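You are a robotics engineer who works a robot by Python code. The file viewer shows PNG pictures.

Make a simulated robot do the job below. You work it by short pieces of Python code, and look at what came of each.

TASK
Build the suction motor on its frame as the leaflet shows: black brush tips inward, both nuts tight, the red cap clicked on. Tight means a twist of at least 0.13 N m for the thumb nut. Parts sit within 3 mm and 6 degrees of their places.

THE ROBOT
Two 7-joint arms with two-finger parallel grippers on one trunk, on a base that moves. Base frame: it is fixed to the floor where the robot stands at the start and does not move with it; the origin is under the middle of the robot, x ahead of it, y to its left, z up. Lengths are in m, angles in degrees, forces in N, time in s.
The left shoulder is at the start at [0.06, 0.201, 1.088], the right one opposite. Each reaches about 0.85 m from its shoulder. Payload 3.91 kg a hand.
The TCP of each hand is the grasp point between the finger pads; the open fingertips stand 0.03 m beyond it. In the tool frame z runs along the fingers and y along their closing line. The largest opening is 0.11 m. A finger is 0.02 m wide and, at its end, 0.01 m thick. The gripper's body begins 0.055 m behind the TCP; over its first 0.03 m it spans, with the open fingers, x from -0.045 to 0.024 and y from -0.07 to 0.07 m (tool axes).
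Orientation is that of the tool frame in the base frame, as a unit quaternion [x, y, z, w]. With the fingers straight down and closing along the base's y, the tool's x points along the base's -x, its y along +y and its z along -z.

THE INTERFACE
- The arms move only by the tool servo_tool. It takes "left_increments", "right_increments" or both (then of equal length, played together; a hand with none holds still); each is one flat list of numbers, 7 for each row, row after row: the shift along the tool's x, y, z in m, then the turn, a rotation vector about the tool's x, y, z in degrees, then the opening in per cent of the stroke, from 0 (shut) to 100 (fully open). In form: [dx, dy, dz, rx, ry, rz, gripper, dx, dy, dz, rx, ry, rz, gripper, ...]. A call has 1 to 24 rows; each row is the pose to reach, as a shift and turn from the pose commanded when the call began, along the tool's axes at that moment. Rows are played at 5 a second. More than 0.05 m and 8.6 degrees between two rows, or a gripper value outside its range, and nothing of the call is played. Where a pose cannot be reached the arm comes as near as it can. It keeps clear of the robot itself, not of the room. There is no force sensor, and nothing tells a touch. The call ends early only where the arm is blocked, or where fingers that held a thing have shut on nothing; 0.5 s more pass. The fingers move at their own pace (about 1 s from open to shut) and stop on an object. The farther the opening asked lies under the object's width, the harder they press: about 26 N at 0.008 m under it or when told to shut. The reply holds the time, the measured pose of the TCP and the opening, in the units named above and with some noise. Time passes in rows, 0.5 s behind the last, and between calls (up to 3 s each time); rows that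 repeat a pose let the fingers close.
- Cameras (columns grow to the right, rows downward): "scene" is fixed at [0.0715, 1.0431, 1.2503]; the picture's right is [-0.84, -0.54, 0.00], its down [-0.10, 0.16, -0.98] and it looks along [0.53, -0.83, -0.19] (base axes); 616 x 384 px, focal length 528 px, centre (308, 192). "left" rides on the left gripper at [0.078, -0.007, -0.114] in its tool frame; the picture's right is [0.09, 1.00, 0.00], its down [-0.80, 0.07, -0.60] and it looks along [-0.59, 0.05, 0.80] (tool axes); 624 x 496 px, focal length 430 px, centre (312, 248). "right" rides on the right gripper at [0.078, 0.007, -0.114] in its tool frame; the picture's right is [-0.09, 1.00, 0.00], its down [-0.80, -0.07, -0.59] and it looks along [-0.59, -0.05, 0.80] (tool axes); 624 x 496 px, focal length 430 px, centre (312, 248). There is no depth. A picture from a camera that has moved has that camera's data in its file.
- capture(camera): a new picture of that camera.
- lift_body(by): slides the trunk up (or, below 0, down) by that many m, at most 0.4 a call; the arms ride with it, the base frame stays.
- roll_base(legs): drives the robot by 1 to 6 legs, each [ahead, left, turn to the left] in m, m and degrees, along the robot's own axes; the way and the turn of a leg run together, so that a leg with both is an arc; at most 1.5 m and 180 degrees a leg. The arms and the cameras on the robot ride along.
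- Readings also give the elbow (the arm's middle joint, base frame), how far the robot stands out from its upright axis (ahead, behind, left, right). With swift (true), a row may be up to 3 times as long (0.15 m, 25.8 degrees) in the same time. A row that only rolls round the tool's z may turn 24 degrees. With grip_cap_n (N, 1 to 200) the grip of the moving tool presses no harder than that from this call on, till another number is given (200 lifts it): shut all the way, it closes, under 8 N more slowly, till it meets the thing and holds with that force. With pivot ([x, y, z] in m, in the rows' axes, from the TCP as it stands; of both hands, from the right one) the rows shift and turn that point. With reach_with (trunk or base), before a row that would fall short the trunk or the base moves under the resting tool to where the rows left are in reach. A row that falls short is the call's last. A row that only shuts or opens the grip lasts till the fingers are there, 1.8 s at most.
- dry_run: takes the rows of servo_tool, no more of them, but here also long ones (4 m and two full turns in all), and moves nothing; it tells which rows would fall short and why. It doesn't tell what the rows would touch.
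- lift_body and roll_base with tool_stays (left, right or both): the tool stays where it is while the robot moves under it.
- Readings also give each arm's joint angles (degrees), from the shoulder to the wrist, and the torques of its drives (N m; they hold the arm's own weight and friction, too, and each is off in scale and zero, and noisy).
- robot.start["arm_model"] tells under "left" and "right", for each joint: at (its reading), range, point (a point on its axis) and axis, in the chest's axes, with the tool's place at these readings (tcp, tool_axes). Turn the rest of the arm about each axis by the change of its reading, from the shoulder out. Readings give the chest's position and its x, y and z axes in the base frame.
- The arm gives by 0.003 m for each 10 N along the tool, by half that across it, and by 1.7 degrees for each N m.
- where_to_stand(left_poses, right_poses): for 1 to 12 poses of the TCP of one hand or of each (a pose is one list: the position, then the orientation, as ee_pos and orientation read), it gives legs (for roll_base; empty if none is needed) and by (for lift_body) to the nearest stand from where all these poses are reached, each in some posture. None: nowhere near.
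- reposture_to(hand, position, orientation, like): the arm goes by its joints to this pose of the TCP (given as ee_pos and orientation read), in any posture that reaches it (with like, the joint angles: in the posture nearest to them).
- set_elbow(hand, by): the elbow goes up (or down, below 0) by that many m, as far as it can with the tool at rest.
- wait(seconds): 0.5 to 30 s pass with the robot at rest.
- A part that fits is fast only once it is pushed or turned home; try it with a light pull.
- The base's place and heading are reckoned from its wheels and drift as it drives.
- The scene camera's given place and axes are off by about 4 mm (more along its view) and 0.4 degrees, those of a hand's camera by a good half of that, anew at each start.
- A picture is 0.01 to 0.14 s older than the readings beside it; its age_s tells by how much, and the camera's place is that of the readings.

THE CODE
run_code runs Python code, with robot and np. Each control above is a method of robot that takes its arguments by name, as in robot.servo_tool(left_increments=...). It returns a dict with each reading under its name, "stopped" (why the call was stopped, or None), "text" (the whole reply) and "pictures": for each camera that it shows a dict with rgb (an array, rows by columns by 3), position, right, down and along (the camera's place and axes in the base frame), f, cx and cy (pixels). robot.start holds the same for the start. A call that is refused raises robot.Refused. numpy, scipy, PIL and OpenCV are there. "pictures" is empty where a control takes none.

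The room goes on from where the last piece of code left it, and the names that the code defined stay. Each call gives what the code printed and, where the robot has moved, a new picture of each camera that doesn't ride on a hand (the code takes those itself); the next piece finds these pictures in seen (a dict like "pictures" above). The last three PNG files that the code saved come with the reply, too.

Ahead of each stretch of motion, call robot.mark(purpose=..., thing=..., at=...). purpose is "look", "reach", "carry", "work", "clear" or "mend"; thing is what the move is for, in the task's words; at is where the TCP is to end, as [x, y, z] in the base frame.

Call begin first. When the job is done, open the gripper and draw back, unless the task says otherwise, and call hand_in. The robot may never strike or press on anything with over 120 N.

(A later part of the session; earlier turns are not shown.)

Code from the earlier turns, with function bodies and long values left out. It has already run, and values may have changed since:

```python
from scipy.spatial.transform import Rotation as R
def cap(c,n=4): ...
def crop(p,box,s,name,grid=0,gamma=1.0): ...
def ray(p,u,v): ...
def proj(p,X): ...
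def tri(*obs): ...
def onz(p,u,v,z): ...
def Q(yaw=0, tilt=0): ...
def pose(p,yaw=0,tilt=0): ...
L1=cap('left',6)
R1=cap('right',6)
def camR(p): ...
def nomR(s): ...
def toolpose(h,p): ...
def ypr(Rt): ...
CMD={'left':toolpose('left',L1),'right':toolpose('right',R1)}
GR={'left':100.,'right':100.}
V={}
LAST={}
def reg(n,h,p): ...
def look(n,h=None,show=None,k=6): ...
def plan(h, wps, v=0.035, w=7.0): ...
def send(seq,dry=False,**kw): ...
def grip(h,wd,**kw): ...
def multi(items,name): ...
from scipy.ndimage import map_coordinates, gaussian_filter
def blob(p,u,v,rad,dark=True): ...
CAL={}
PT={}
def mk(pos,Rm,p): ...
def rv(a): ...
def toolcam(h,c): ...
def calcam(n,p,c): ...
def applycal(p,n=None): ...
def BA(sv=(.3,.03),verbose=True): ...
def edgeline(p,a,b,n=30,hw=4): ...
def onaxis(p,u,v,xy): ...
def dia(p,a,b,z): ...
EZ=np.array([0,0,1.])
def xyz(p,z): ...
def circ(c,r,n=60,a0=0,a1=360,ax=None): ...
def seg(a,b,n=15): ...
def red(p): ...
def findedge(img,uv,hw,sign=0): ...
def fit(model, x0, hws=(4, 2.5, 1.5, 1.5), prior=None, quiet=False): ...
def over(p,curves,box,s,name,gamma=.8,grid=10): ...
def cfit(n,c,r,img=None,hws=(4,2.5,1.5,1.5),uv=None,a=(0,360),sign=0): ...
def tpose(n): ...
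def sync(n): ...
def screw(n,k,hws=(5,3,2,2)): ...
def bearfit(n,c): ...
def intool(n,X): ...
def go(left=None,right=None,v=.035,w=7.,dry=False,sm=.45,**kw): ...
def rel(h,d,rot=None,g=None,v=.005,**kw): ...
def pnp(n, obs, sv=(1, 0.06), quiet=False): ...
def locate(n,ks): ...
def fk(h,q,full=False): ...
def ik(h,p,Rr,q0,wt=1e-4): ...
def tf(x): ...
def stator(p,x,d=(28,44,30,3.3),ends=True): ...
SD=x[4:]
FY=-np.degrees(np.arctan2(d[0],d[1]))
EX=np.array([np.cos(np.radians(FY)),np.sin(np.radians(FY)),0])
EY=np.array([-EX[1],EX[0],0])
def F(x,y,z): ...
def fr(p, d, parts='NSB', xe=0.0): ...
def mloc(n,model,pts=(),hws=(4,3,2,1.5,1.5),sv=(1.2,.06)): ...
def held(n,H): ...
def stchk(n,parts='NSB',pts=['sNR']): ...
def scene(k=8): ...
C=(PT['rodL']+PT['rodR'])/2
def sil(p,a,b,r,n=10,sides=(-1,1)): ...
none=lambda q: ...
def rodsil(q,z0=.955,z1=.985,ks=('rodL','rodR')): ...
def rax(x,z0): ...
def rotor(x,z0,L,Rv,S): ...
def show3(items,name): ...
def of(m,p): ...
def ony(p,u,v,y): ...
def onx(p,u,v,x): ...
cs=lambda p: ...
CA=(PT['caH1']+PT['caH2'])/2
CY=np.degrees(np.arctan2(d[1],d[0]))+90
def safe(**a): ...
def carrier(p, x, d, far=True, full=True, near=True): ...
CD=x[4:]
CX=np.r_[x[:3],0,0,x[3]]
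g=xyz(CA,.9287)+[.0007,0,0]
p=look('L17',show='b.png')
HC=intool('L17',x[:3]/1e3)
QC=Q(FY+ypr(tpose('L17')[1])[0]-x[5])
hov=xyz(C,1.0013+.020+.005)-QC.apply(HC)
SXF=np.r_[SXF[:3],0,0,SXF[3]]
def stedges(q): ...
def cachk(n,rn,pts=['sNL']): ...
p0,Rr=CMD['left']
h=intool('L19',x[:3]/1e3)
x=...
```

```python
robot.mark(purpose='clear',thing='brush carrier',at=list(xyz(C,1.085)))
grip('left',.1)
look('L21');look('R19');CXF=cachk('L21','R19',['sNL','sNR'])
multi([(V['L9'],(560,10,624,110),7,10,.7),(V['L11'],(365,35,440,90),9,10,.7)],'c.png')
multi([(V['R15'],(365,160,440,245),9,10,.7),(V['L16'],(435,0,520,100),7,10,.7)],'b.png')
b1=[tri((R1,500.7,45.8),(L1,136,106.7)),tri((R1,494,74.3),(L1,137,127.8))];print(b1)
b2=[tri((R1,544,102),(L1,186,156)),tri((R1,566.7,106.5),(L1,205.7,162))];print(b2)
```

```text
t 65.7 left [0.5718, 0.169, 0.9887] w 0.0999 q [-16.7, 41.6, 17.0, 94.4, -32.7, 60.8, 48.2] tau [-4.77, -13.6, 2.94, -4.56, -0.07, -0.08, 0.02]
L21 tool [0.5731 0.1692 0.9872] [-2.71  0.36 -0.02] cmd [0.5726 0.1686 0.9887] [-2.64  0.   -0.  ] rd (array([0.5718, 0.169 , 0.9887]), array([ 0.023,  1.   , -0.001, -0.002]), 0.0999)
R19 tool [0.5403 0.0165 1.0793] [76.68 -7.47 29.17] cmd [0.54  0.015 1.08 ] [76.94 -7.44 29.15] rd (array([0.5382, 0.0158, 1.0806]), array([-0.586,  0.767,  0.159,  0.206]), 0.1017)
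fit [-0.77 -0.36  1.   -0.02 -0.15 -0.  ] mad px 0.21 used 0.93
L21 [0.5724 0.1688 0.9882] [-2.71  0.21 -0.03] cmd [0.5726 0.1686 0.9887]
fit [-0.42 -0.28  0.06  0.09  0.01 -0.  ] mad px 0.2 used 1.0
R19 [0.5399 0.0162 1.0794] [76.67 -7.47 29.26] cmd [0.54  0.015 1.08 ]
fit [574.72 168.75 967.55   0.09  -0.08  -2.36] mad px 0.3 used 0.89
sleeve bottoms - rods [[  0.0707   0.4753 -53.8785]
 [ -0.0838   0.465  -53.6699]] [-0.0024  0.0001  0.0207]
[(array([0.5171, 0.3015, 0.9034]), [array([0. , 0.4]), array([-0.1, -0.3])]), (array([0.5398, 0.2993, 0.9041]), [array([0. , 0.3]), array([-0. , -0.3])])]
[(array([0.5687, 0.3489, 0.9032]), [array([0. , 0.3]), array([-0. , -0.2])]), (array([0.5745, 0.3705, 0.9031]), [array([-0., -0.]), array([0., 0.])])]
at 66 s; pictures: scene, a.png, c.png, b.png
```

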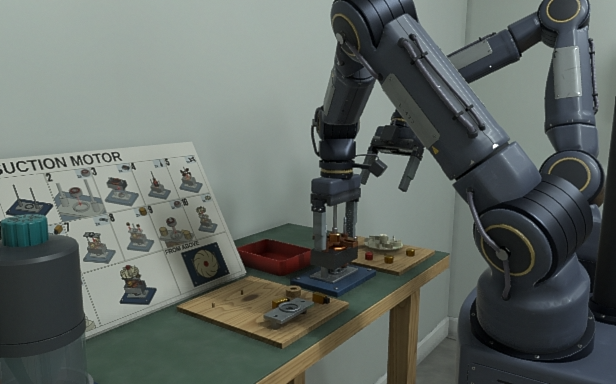

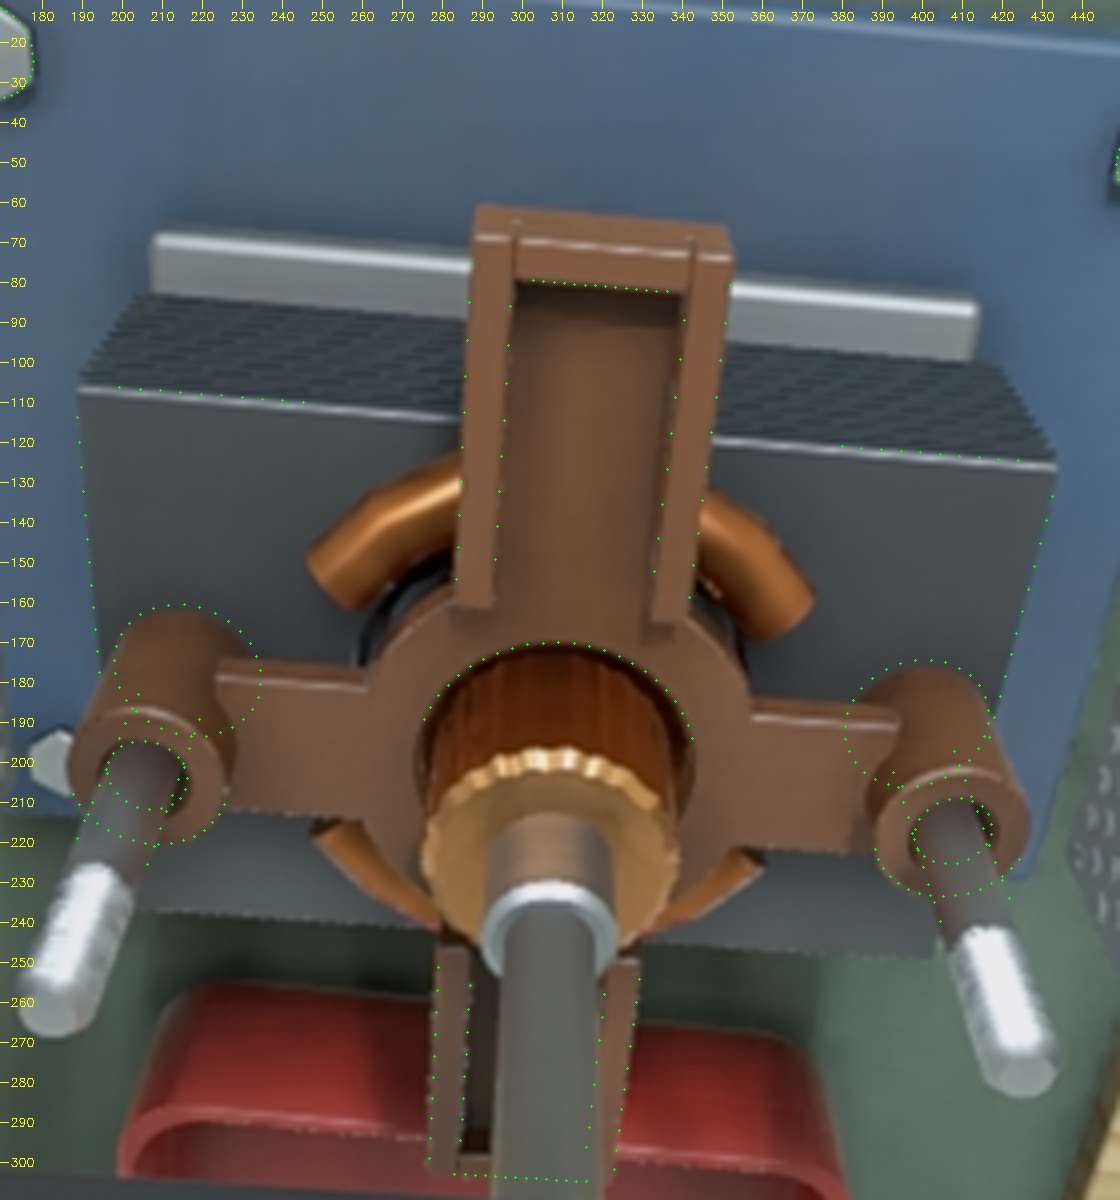

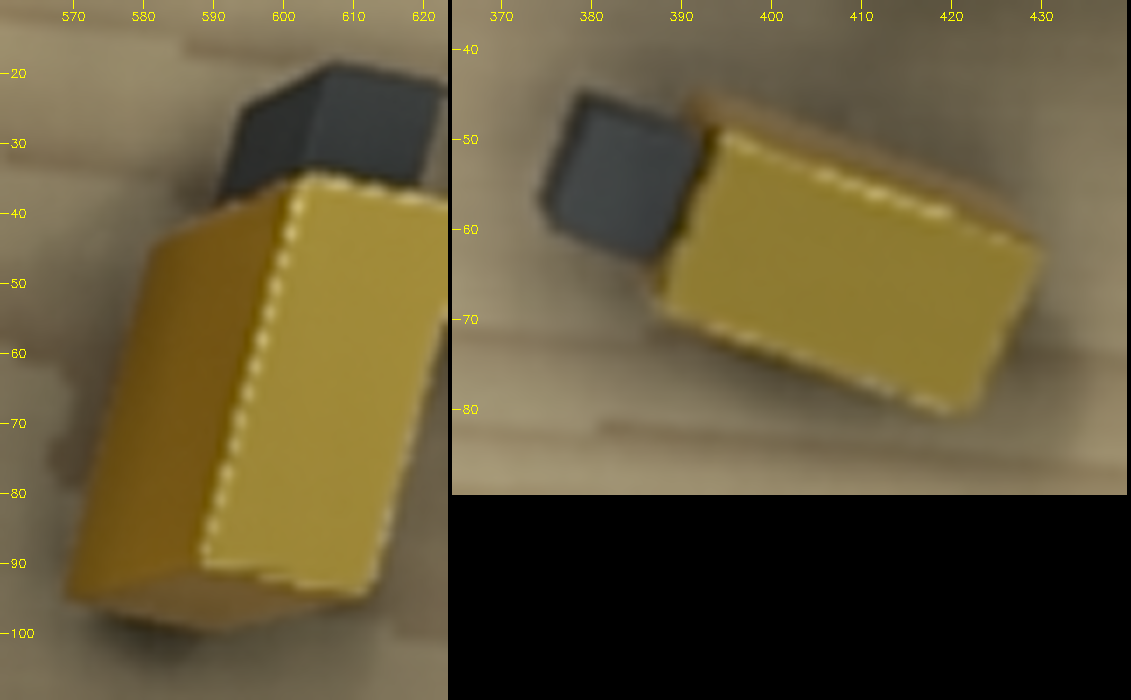

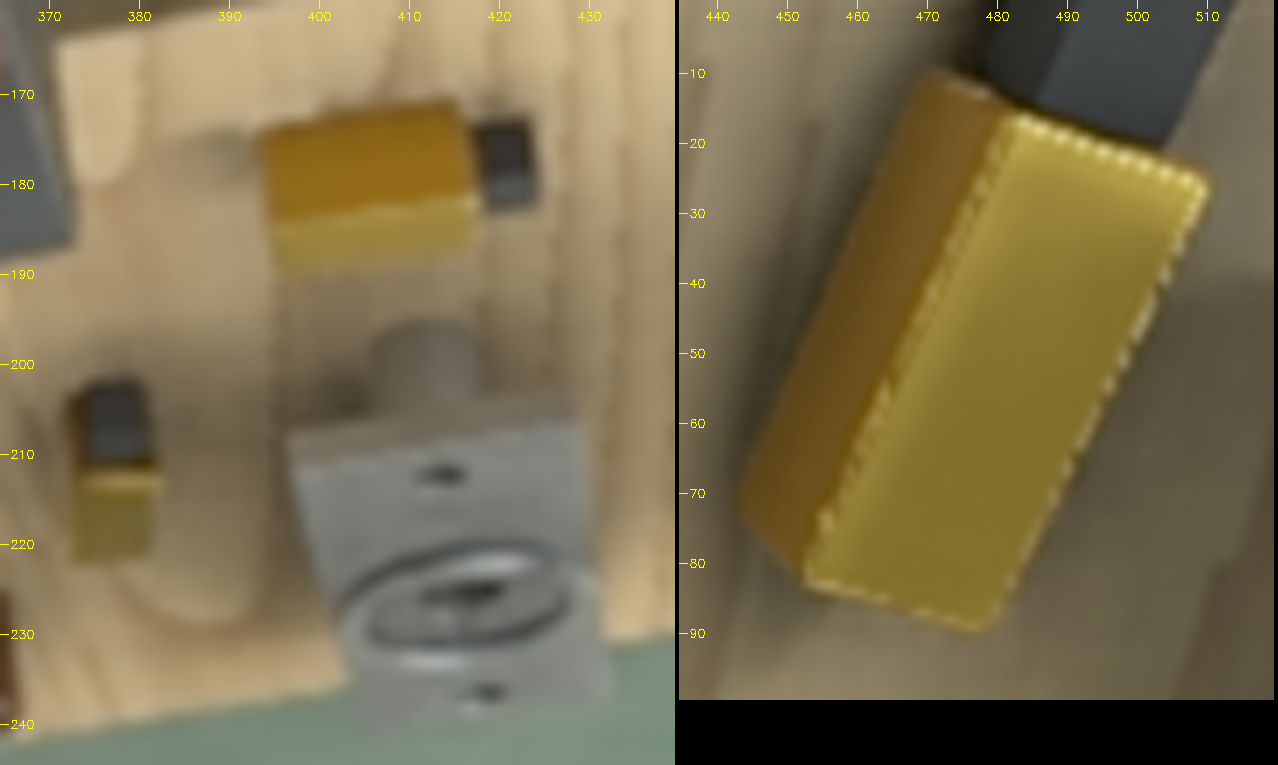

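```python
def brush(p,x,d,parts='SBFT'):
    # origin: middle of the brass top, +x toward the black tip; d: half length, half width, tip end, tip half width, tip z
    T=tf(x);a,b,e,w,z=np.array(d)/1e3;c=[]
    if 'S' in parts: c+=[seg([-a+.002,s*b,0],[a-.002,s*b,0],12) for s in(-1,1)]
    if 'B' in parts: c+=[seg([-a,-b+.0015,0],[-a,b-.0015,0],10)]
    if 'F' in parts: c+=[seg([a,-b+.0015,0],[a,b-.0015,0],10)]
    if 'T' in parts: c+=[seg([e,-w+.001,z],[e,w-.001,z],8)]
    return [(p,T(k)) for k in c]
c2=[tri((V['L11'],*a),(V['L16'],*b))[0] for a,b in[((394,48.7),(510.5,24.7)),((430.3,61.7),(478.5,90.3)),((422.3,81.5),(451.7,83.7)),((387.3,69.3),(480.5,14.5))]];c2=np.array(c2);print(c2)
B2=c2.mean(0);d=c2[0]+c2[3]-c2[1]-c2[2];A2=np.degrees(np.arctan2(d[1],d[0]));print(B2,A2,np.linalg.norm(d)/2,np.linalg.norm(c2[0]+c2[1]-c2[2]-c2[3])/2)
c1=np.array([onz(V['L9'],*uv,.9035) for uv in[(601.3,33.7),(587.7,90.7),(612,95)]]);print(c1)
d=c1[0]-c1[1];A1=np.degrees(np.arctan2(d[1],d[0]));B1=(c1[0]+c1[2])/2;print(B1,A1,np.linalg.norm(d))
print('tip',tri((V['L9'],607,18.2),(V['R15'],423.8,178)),tri((V['L9'],594,25),(V['R15'],423,172.3)))
Y1=(A1-180+180)%360-180
robot.mark(purpose='reach',thing='first brush',at=list(xyz(B1,.9245)))
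safe(left=[(xyz(CMD['left'][0],1.085),None),([.545,.262,1.07],Q(Y1),.05),(xyz(B1,1.0),Q(Y1),.034),(xyz(B1,.948),Q(Y1),.03)])
look('L22',show='a.png')
```

```text
[[0.5626 0.3493 0.9034]
 [0.5688 0.3722 0.9039]
 [0.5802 0.3693 0.9052]
 [0.5743 0.3465 0.904 ]]
[0.5715 0.3593 0.9041] -104.89937609479003 0.023690845656134003 0.011896570499778025
[[0.5152 0.2953 0.9035]
 [0.5391 0.2928 0.9035]
 [0.5405 0.3043 0.9035]]
[0.5278 0.2998 0.9035] 174.009524973182 0.024082467037330284
tip (array([0.5085, 0.2984, 0.9005]), [array([-1.4,  1.9]), array([0.7, 0.3])]) (array([0.5087, 0.2979, 0.8936]), [array([-0.5,  0.6]), array([0.3, 0.1])])
every row is in reach
t 68.6 left [0.526, 0.299, 0.9475] w 0.0295 q [-1.6, 30.0, 13.5, 114.8, -37.0, 47.2, 35.8] tau [-3.6, -11.83, 2.81, -3.74, 0.02, 0.08, -0.06]
L22 tool [0.5254 0.2988 0.9461] [-6.09 -0.01 -0.02] cmd [0.5278 0.2998 0.948 ] [-5.99  0.   -0.  ] rd (array([0.526 , 0.299 , 0.9475]), array([0.054, 0.999, 0.   , 0.   ]), 0.0295)
at 69 s; pictures: scene, a.png
```

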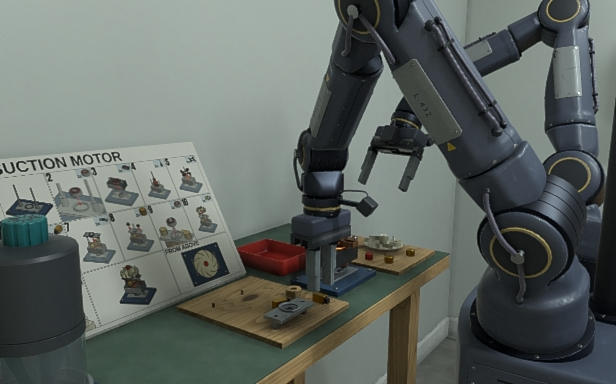

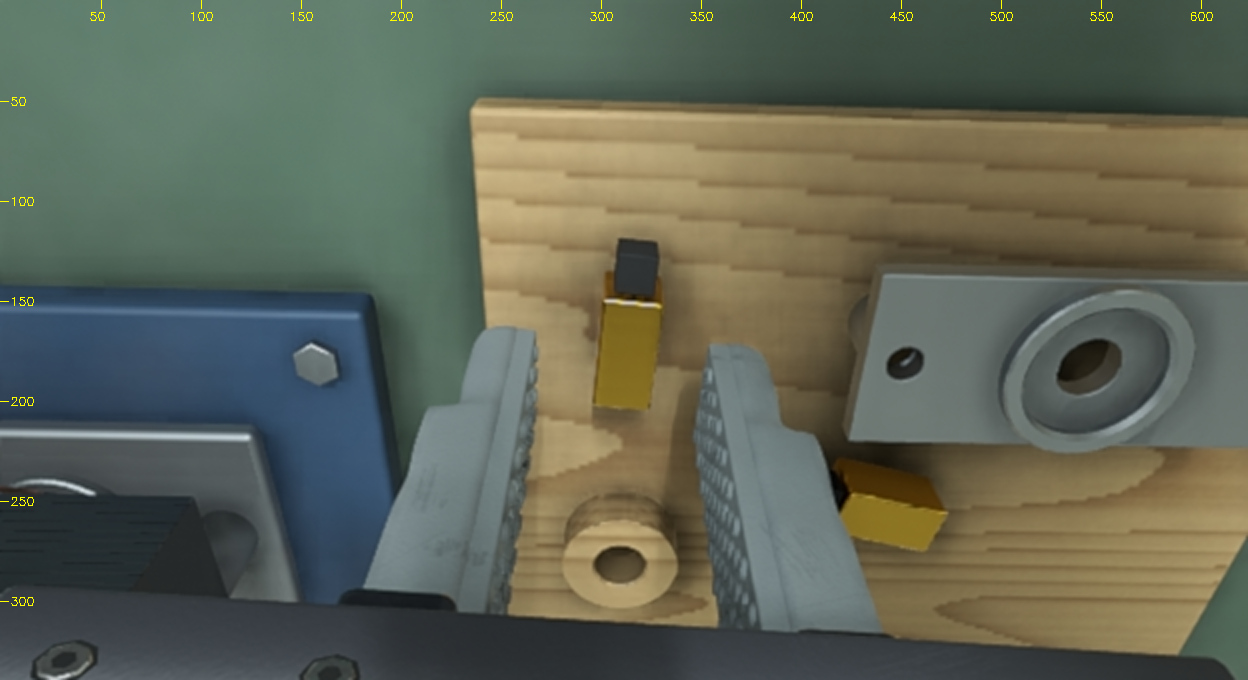

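```python
mloc('L22',none,['sNL','brH1'],hws=(5,4,3,2,1.5));p=V['L22']
x=fit(lambda x:brush(p,np.r_[x[:2],904,0,0,x[2]],np.r_[x[3:5],20,4,-3],'SBF'),np.r_[B1[:2]*1e3,A1,12,6],(3,2,1.5));B1=np.r_[x[:2],904]/1e3;BD=np.r_[x[3:5],19.7,4,-3.5]
print('tip',np.linalg.norm((onz(p,318.5,126,.9005)-B1)[:2]),np.linalg.norm((onz(p,318.5,119,.8925)-B1)[:2]))
crop(p,(285,110,345,215),10,'c.png',5,.6)
e=tpose('L22')[0]-CMD['left'][0];print(e)
g=xyz(B1,.9253)-.6*e
safe(left=[(g,Q(Y1),.024)],v=.012)
grip('left',0,grip_cap_n=20)
p=look('L23')
x=fit(lambda x:brush(p,np.r_[x[:3],0,0,x[3]],BD,'SBF'),np.r_[B1*1e3,A1],(4,3,2,1.5),prior=[3,3,.3,3]);HB1=intool('L23',x[:3]/1e3);print(HB1)
over(p,[m[1] for m in brush(p,np.r_[x[:3],0,0,x[3]],BD)],(260,120,370,240),8,'a.png')
```

```text
fit [ 1.16 -0.37  1.74 -0.    0.   -0.  ] mad px 0.29 used 1.0
L22 [0.5266 0.2984 0.9479] [-6.1  -0.01 -0.02] cmd [0.5278 0.2998 0.948 ]
fit [528.07 299.99 173.32  11.92   5.89] mad px 0.19 used 1.0
tip 0.020084994656789253 0.019928025637726235
[-0.0013 -0.0014 -0.0001]
every row is in reach
t 69.6 left [0.5269, 0.3, 0.9233] w 0.0248 q [-1.5, 33.2, 11.6, 115.1, -39.3, 43.8, 37.1] tau [-4.22, -11.77, 2.48, -3.58, -0.06, -0.05, -0.01]
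t 70.8 left [0.5274, 0.301, 0.9252] w 0.0113 q [-1.5, 33.1, 11.7, 115.0, -39.1, 44.1, 36.9] tau [-3.94, -12.02, 2.8, -3.72, 0.03, 0.08, -0.03]
L23 tool [0.5274 0.3003 0.9256] [-6.07  0.33 -0.02] cmd [0.5288 0.3009 0.9254] [-5.99  0.   -0.  ] rd (array([0.5274, 0.301 , 0.9252]), array([ 0.053,  0.999,  0.001, -0.003]), 0.0113)
fit [527.72 300.44 903.85 175.72] mad px 0.24 used 0.92
[-0.0004  0.0002  0.0218]
at 71 s; pictures: scene, c.png, a.png
```

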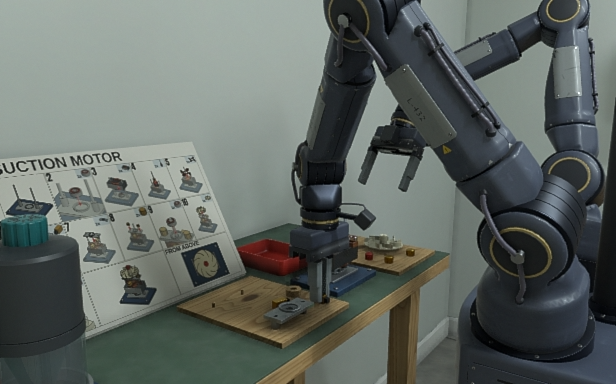

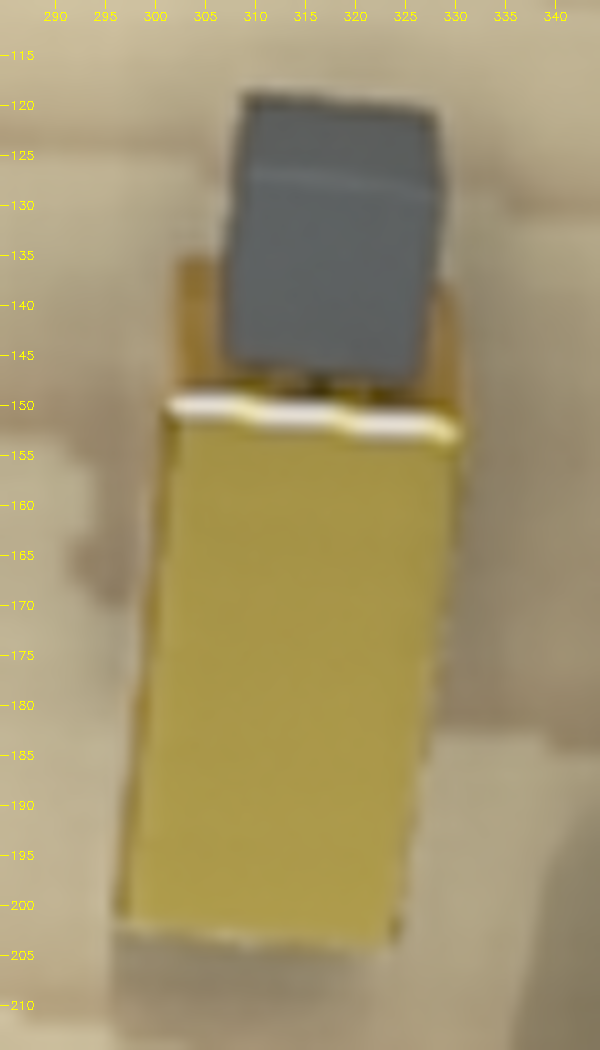

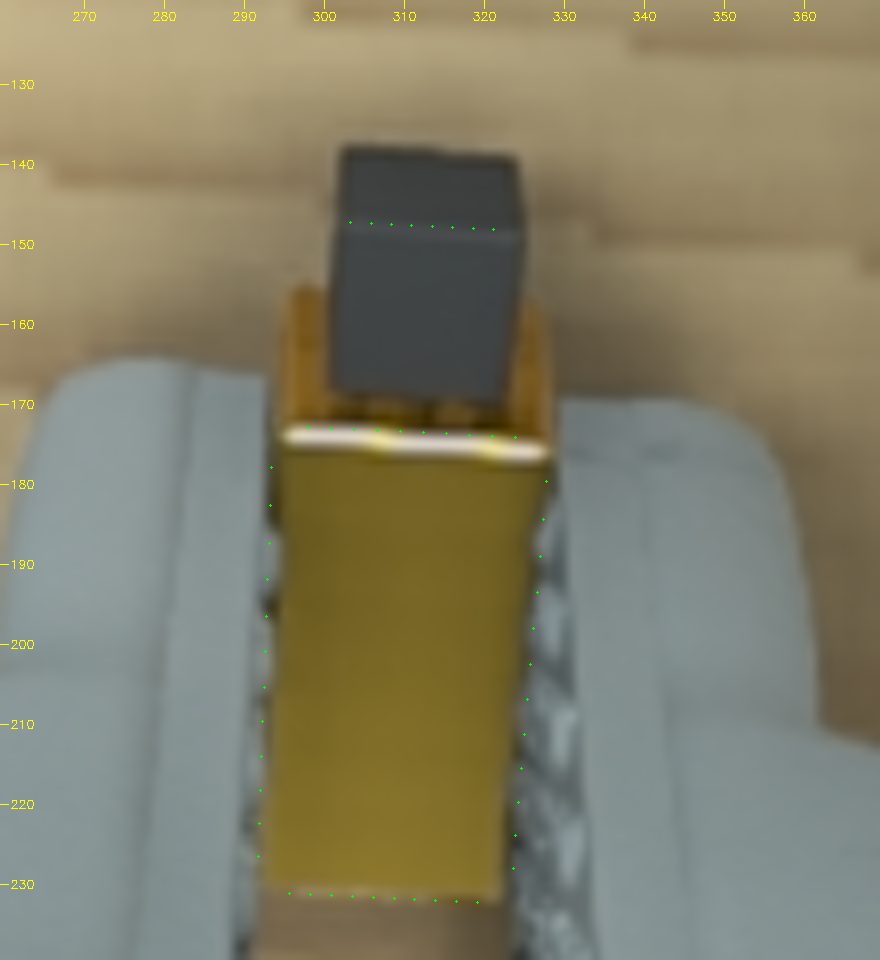

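```python
CC=np.array([.5747,.1686,.9678]);CXF=np.r_[CC*1e3,0,0,-2.45]
fin=xyz(CC+.032*EX,.9776)-Q(FY).apply(HB1);print(fin)
robot.mark(purpose='carry',thing='first brush',at=list(fin))
safe(left=[([.532,.301,.965],None),([.575,.292,1.025],Q(FY)),([.615,.24,1.028],None),(fin+.005*EX+.024*EZ,None),(fin+.0018*EX+.008*EZ,None,None,.015)],v=.03,sm=.3)
look('L24');look('R20')
def pocket(s): return [tf(CXF)(k) for k in[seg([s*.018,t*.0066,-.0015],[s*.0443,t*.0066,-.0015],12) for t in(-1,1)]+[seg([s*.0443,-.0066,-.0015],[s*.0443,.0066,-.0015],8)]]
def brchk(n,rn,H,s):
    c1=mloc(n,lambda q:stedges(q),[k for k in('sNL','sNR') if proj(V[n],PT[k])[1]>14]+(['rodL','rodR'] if s>0 else []));mloc(rn,none,['sFR','sNR']);p=V[n]
    b=held(n,H);print('brush in carrier frame',np.array([(b-CC)@EX,(b-CC)@EY,b[2]-.9776])*1e3,'yaw',ypr(tpose(n)[1]))
    Rt=tpose(n)[1];B=lambda *a: b+Rt.apply(np.array(a)*[s,1,1]*1e-3)
    cc=[seg(B(-12,t*6,z),B(12,t*6,z),10) for t in(-1,1) for z in(0,15.7)]+[seg(B(x,-6,0),B(x,-6,15.7),8) for x in(-12,12)]+[seg(B(20,-4,3),B(20,-4,12),5)]
    over(p,c1+pocket(s),(170,10,450,310),4,'a.png');over(V[rn],cc+pocket(s),(255,150,405,250),8,'b.png',.6);return b
b=brchk('L24','R20',HB1,1)
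```

```text
[0.6063 0.167  0.9994]
every row is in reach
t 73.5 left [0.609, 0.1656, 1.0089] w 0.0113 q [-16.5, 44.3, 17.1, 84.7, -31.9, 66.9, 44.1] tau [-4.77, -14.45, 3.22, -4.98, 0.0, -0.07, 0.01]
L24 tool [0.6086 0.1651 1.0097] [-2.57  0.22 -0.07] cmd [0.6081 0.1669 1.0074] [-2.47  0.   -0.  ] rd (array([0.609 , 0.1656, 1.0089]), array([ 0.022,  1.   ,  0.001, -0.002]), 0.0113)
R20 tool [0.5403 0.0165 1.0794] [76.68 -7.48 29.17] cmd [0.54  0.015 1.08 ] [76.94 -7.44 29.15] rd (array([0.5386, 0.0151, 1.0804]), array([-0.586,  0.767,  0.158,  0.206]), 0.1017)
fit [ 0.3   0.77 -1.38 -0.08 -0.01 -0.19] mad px 0.23 used 0.66
L24 [0.6089 0.1658 1.0083] [-2.76  0.21 -0.15] cmd [0.6081 0.1669 1.0074]
fit [-0.4   0.12 -0.09 -0.    0.    0.  ] mad px 0.2 used 1.0
R20 [0.5399 0.0166 1.0793] [76.68 -7.48 29.17] cmd [0.54  0.015 1.08 ]
brush in carrier frame [34.6064 -1.1348  8.9277] yaw [-2.7572  0.2102 -0.1535]
at 74 s; pictures: scene, a.png, b.png
```

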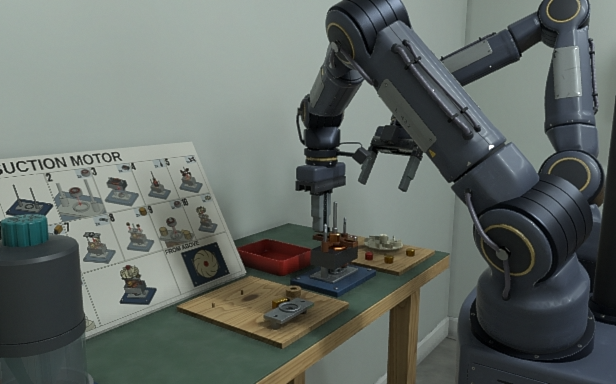

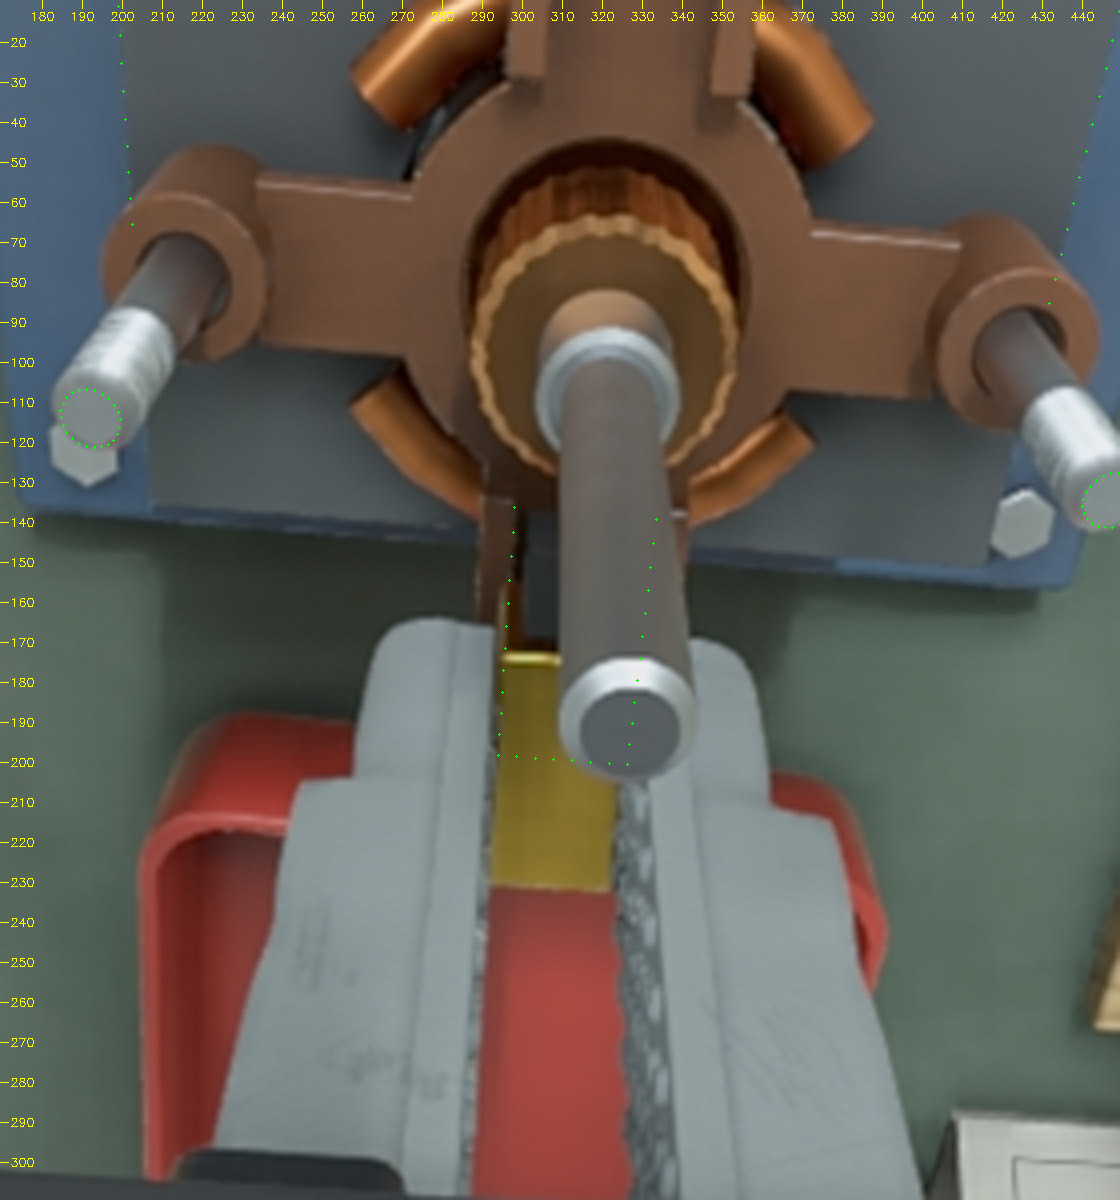

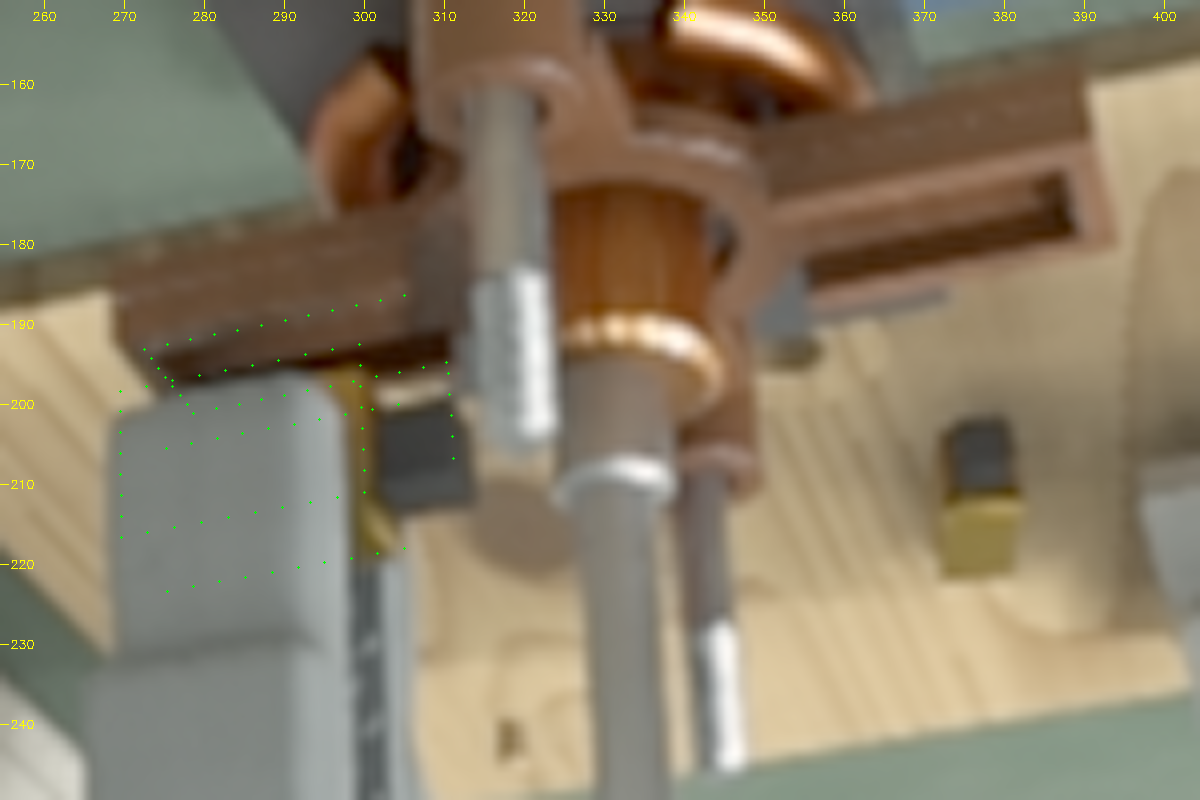

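```python
def creep(h,d,fr_=(.35,.7,.92,1),rot=None,**kw):
    p0,Rr=CMD[h];return send({h:[(p0+np.array(d)*f,Rr if rot is None else R.from_rotvec(np.array(rot)*f,degrees=True)*Rr,GR[h]) for f in fr_]},**kw)
creep('left',[-.0021,.0005,-.004])
look('L25');look('R21');b=brchk('L25','R21',HB1,1)
```

```text
t 74.8 left [0.6058, 0.1668, 1.0035] w 0.0113 q [-16.4, 44.3, 16.9, 85.8, -32.1, 65.9, 44.4] tau [-4.95, -15.56, 3.37, -4.81, 0.05, -0.01, -0.01]
L25 tool [0.6065 0.1655 1.0041] [-2.6   0.23 -0.02] cmd [0.606  0.1674 1.0034] [-2.47  0.   -0.  ] rd (array([0.6058, 0.1668, 1.0035]), array([ 0.022,  1.   ,  0.001, -0.002]), 0.0113)
R21 tool [0.5404 0.0165 1.0793] [76.68 -7.47 29.17] cmd [0.54  0.015 1.08 ] [76.94 -7.44 29.15] rd (array([0.5386, 0.0151, 1.0804]), array([-0.586,  0.767,  0.158,  0.206]), 0.1017)
fit [-0.24  0.27  1.5   0.32  0.03  0.  ] mad px 0.18 used 0.56
L25 [0.6062 0.1658 1.0056] [-2.6   0.26  0.3 ] cmd [0.606  0.1674 1.0034]
fit [-0.46  0.07 -0.   -0.    0.   -0.  ] mad px 0.21 used 1.0
R21 [0.5399 0.0166 1.0793] [76.67 -7.47 29.17] cmd [0.54  0.015 1.08 ]
brush in carrier frame [31.9021 -1.1277  6.1871] yaw [-2.6031  0.2634  0.2975]
at 75 s; pictures: scene, a.png, b.png
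```

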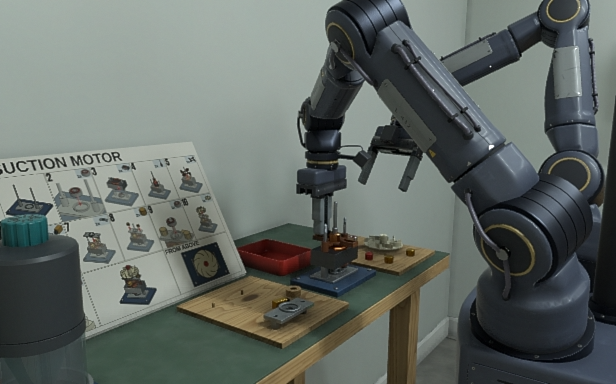

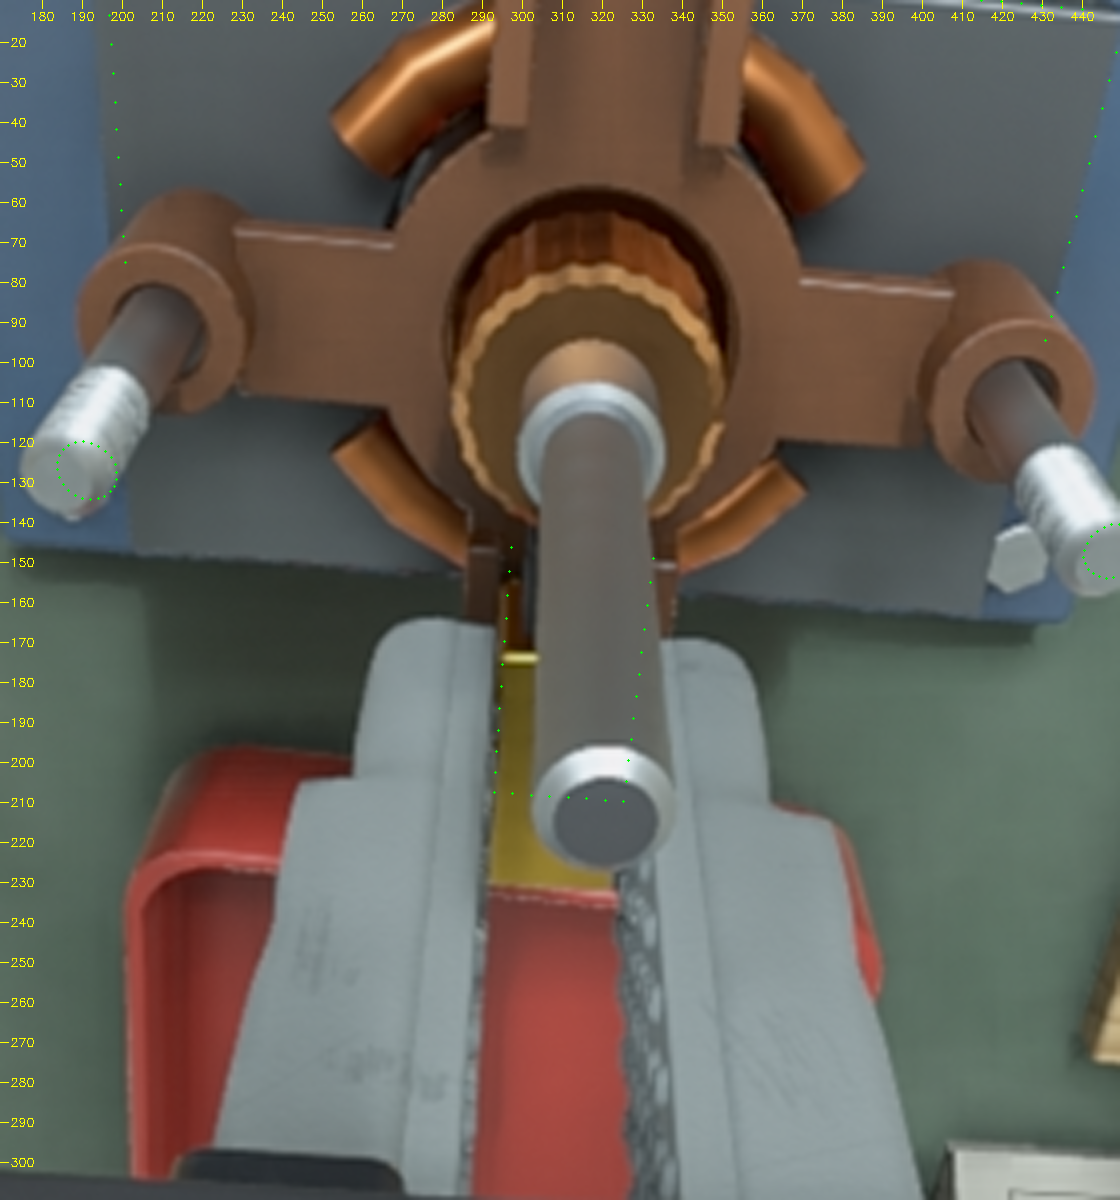

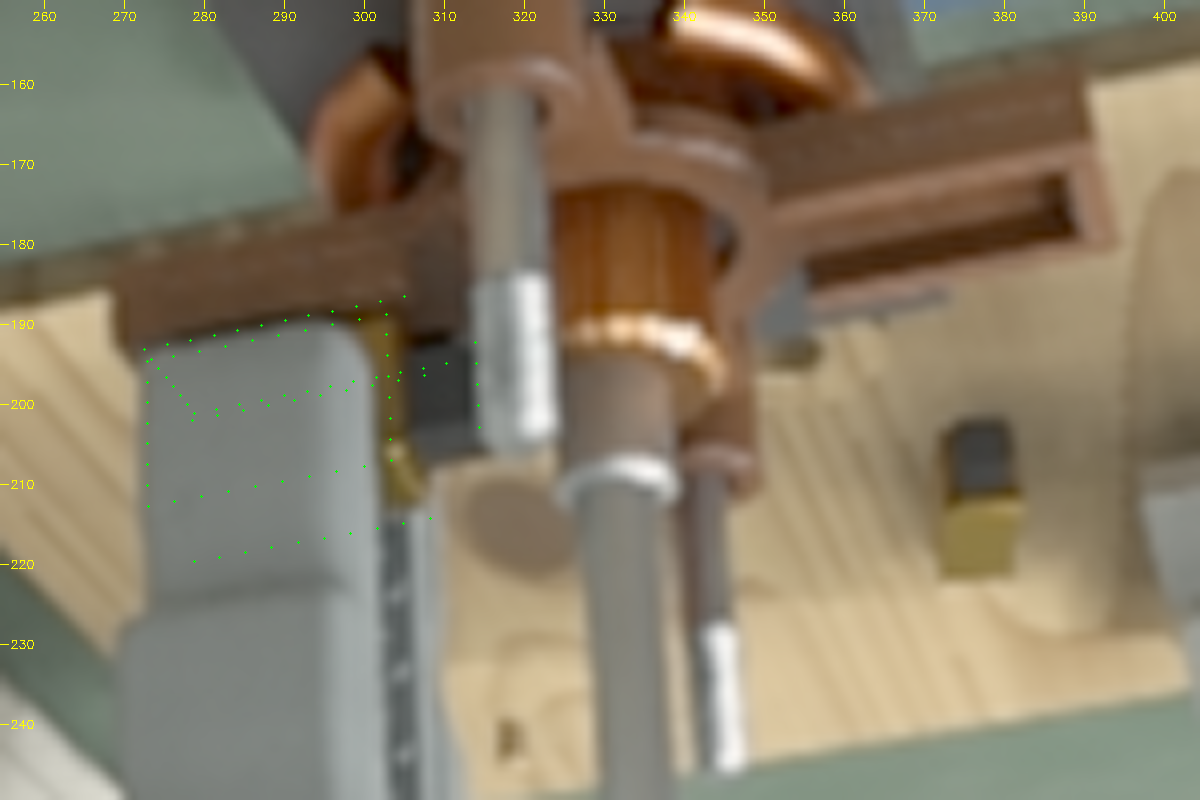

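```python
def mloc(n,model,pts=(),hws=(2,1.5,1.5),sv=(1.2,.06)):
    p=V[n]
    def m(x):
        c=dict(CAL);c[n]=x;q=dict(p);q.update(calcam(n,p,c));out=model(q)
        for k in pts:
            out.append((q,circ(PT[k],.00445,36),q['rgb'][...,:1]) if k[0]=='s' else (q,circ(PT[k],{'r':.00203}.get(k[0],.0034),24)))
        return out
    m0=m(np.zeros(6));q=m0[0][0];X=np.vstack([k[1] for k in m0]);N=[]
    for k in m0:
        t=np.gradient(proj(q,k[1]),axis=0);t/=np.linalg.norm(t,axis=1)[:,None];N.append(np.c_[-t[:,1],t[:,0]])
    N=np.vstack(N);gx=gaussian_filter(p['rgb'],(.9,.9,0),order=(0,1,0));gy=gaussian_filter(p['rgb'],(.9,.9,0),order=(1,0,0));best=(-1,None)
    g=np.arange(-3,3.01,.5)
    for d in np.stack(np.meshgrid(g,g,g),-1).reshape(-1,3):
        uv=np.round(proj(q,X-d/1e3)).astype(int);ok=(uv[:,0]>=0)&(uv[:,0]<624)&(uv[:,1]>=0)&(uv[:,1]<496);u,v=uv[ok].T
        s=np.sqrt(np.linalg.norm(gx[v,u]*N[ok,:1]+gy[v,u]*N[ok,1:],axis=1)).sum()/len(X)-.003*d@d
        if s>best[0]: best=(s,d)
    d0=np.r_[best[1],0,0,0]
    x=d0+fit(lambda x:m(x+d0),np.zeros(6),hws,prior=np.r_[[sv[0]]*3,[sv[1]]*3]/3);CAL[n]=x;applycal(p,n);print(n,x[:3].round(1),tpose(n)[0],ypr(tpose(n)[1]).round(2),'cmd',CMD[p['hand']][0]);return [k[1] for k in m(x)]
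def bosses(q): return [(q,tf(CXF)(circ([0,s*.036,0],.0071,16,*((20,130) if s>0 else (230,340))))) for s in(-1,1)]+[(q,tf(CXF)(circ([0,0,CD[2]/1e3],CD[3]/1e3,20,110,250)))]
def brchk(n,rn,H,s):
    c1=mloc(n,lambda q:stedges(q),[k for k in('sNL','sNR') if proj(V[n],PT[k])[1]>14]+(['rodL','rodR'] if s>0 else []));mloc(rn,none,['sFR','sNR']);p=V[n]
    b=held(n,H);print('brush in carrier frame',np.array([(b-CC)@EX,(b-CC)@EY,b[2]-.9762])*1e3,'yaw',ypr(tpose(n)[1]))
    Rt=tpose(n)[1];B=lambda *a: b+Rt.apply(np.array(a)*[s,1,1]*1e-3)
    cc=[seg(B(-12,t*6,z),B(12,t*6,z),10) for t in(-1,1) for z in(0,14.4)]+[seg(B(x,-6,0),B(x,-6,14.4),8) for x in(-12,12)]+[seg(B(20,-4,3),B(20,-4,11),5)]
    over(p,c1+pocket(s),(170,10,460,310),4,'a.png');over(V[rn],cc+pocket(s),(255,150,405,250),8,'b.png',.6);return b
b=brchk('L25','R21',HB1,1)
```

```text
fit [-0.25  0.    0.5  -0.02 -0.3   0.  ] mad px 0.18 used 0.69
L25 [-0.3  1.5 -1. ] [0.6062 0.167  1.0031] [-2.6  -0.07 -0.04] cmd [0.606  0.1674 1.0034]
fit [-0.39 -0.66  0.68 -0.    0.   -0.  ] mad px 0.21 used 1.0
R21 [-0.4  0.3 -0.3] [0.54   0.0168 1.079 ] [76.67 -7.47 29.17] cmd [0.54  0.015 1.08 ]
brush in carrier frame [31.9742 -0.0157  5.0857] yaw [-2.6035 -0.0696 -0.0354]
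at 75 s; pictures: a.png, b.png
```

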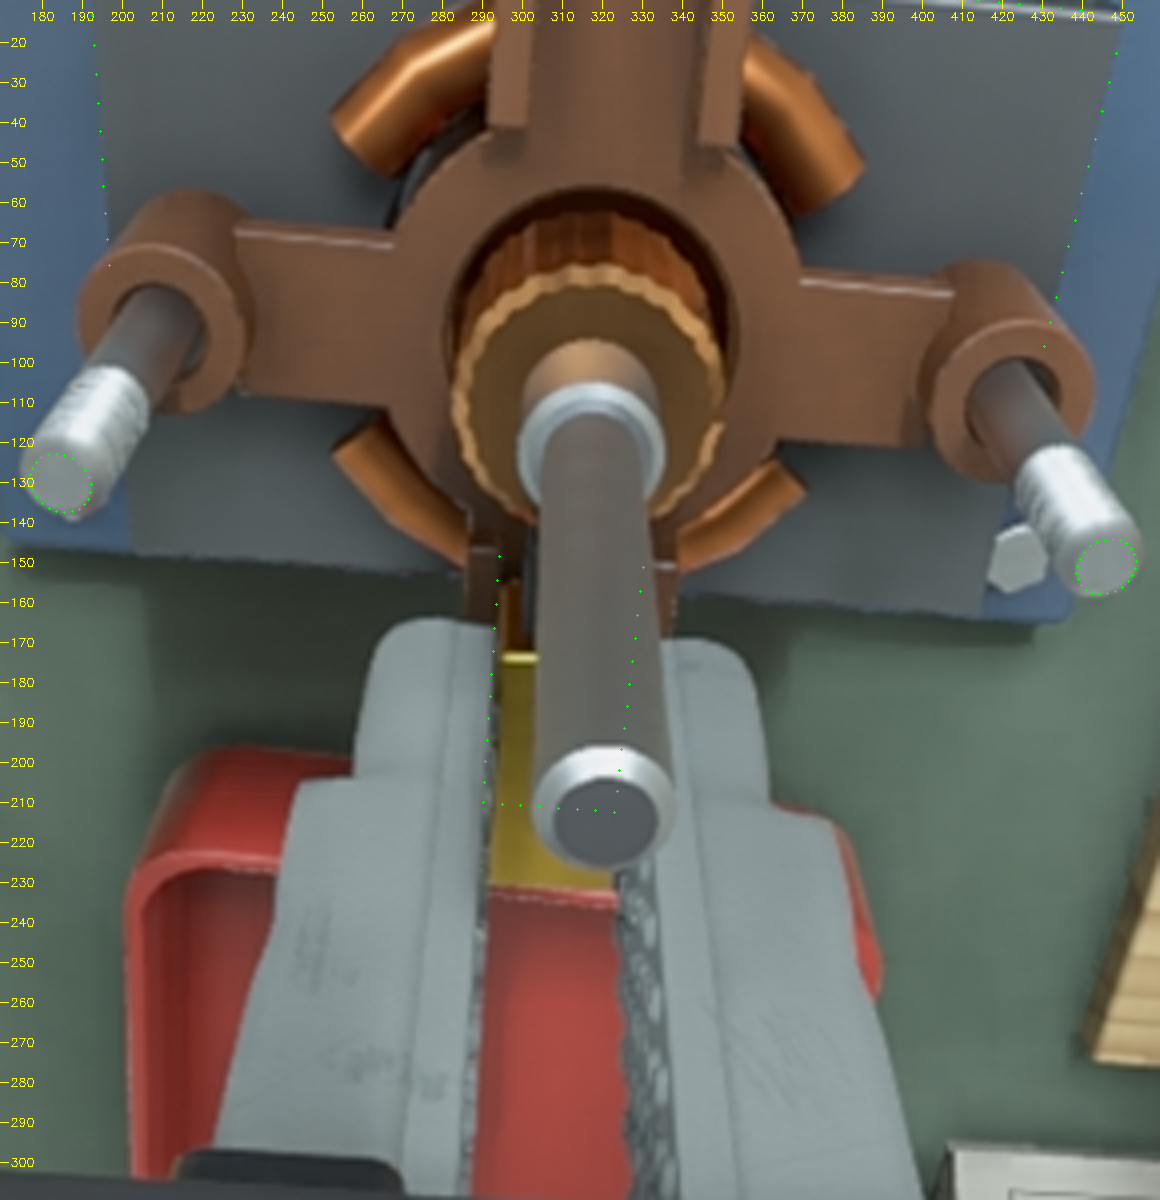

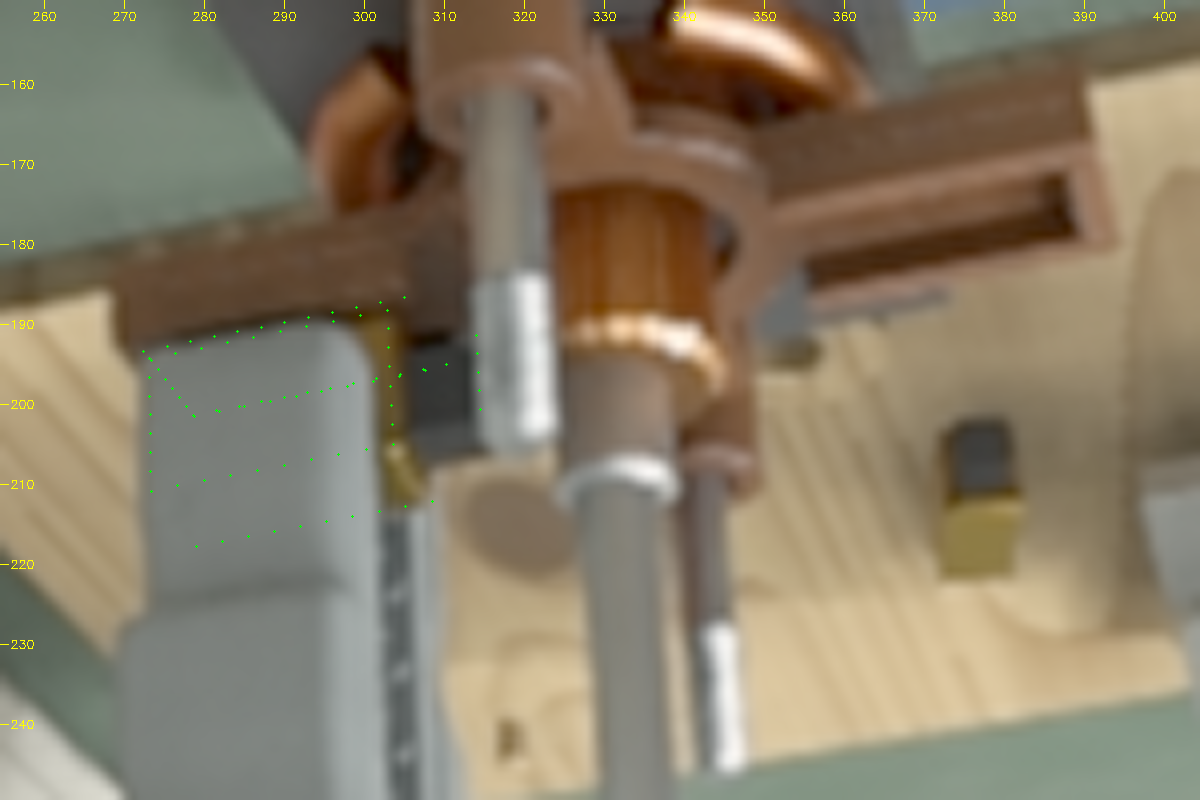

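```python
p0,Rr=CMD['left']
send({'left':[(p0+[-.0003,0,-z],Rr,0) for z in(.0008,.0022,.0038,.0049)]})
look('L26');look('R22');b=brchk('L26','R22',HB1,1)
```

```text
t 75.9 left [0.6052, 0.168, 0.9989] w 0.0113 q [-16.3, 44.7, 16.7, 86.3, -32.3, 64.9, 44.6] tau [-4.66, -14.5, 2.96, -4.94, -0.02, -0.02, -0.05]
L26 tool [0.6052 0.166  0.9982] [-2.65  0.23 -0.02] cmd [0.6057 0.1674 0.9985] [-2.47  0.   -0.  ] rd (array([0.6052, 0.168 , 0.9989]), array([ 0.022,  1.   ,  0.001, -0.002]), 0.0113)
R22 tool [0.5404 0.0165 1.0793] [76.68 -7.47 29.17] cmd [0.54  0.015 1.08 ] [76.94 -7.44 29.15] rd (array([0.5386, 0.0151, 1.0803]), array([-0.586,  0.767,  0.158,  0.206]), 0.1017)
fit [ 0.49  0.17 -0.41 -0.16 -0.21 -0.02] mad px 0.1 used 0.71
L26 [ 0.5  0.7 -0.9] [0.6057 0.1667 0.9973] [-2.67  0.02 -0.18] cmd [0.6057 0.1674 0.9985]
fit [ 0.01  0.08 -0.04 -0.    0.   -0.  ] mad px 0.2 used 1.0
R22 [-0.5  0.1 -0. ] [0.5399 0.0166 1.0793] [76.67 -7.47 29.17] cmd [0.54  0.015 1.08 ]
brush in carrier frame [31.4143 -0.3882 -0.716 ] yaw [-2.6704  0.016  -0.18  ]
at 76 s; pictures: scene, a.png, b.png
```

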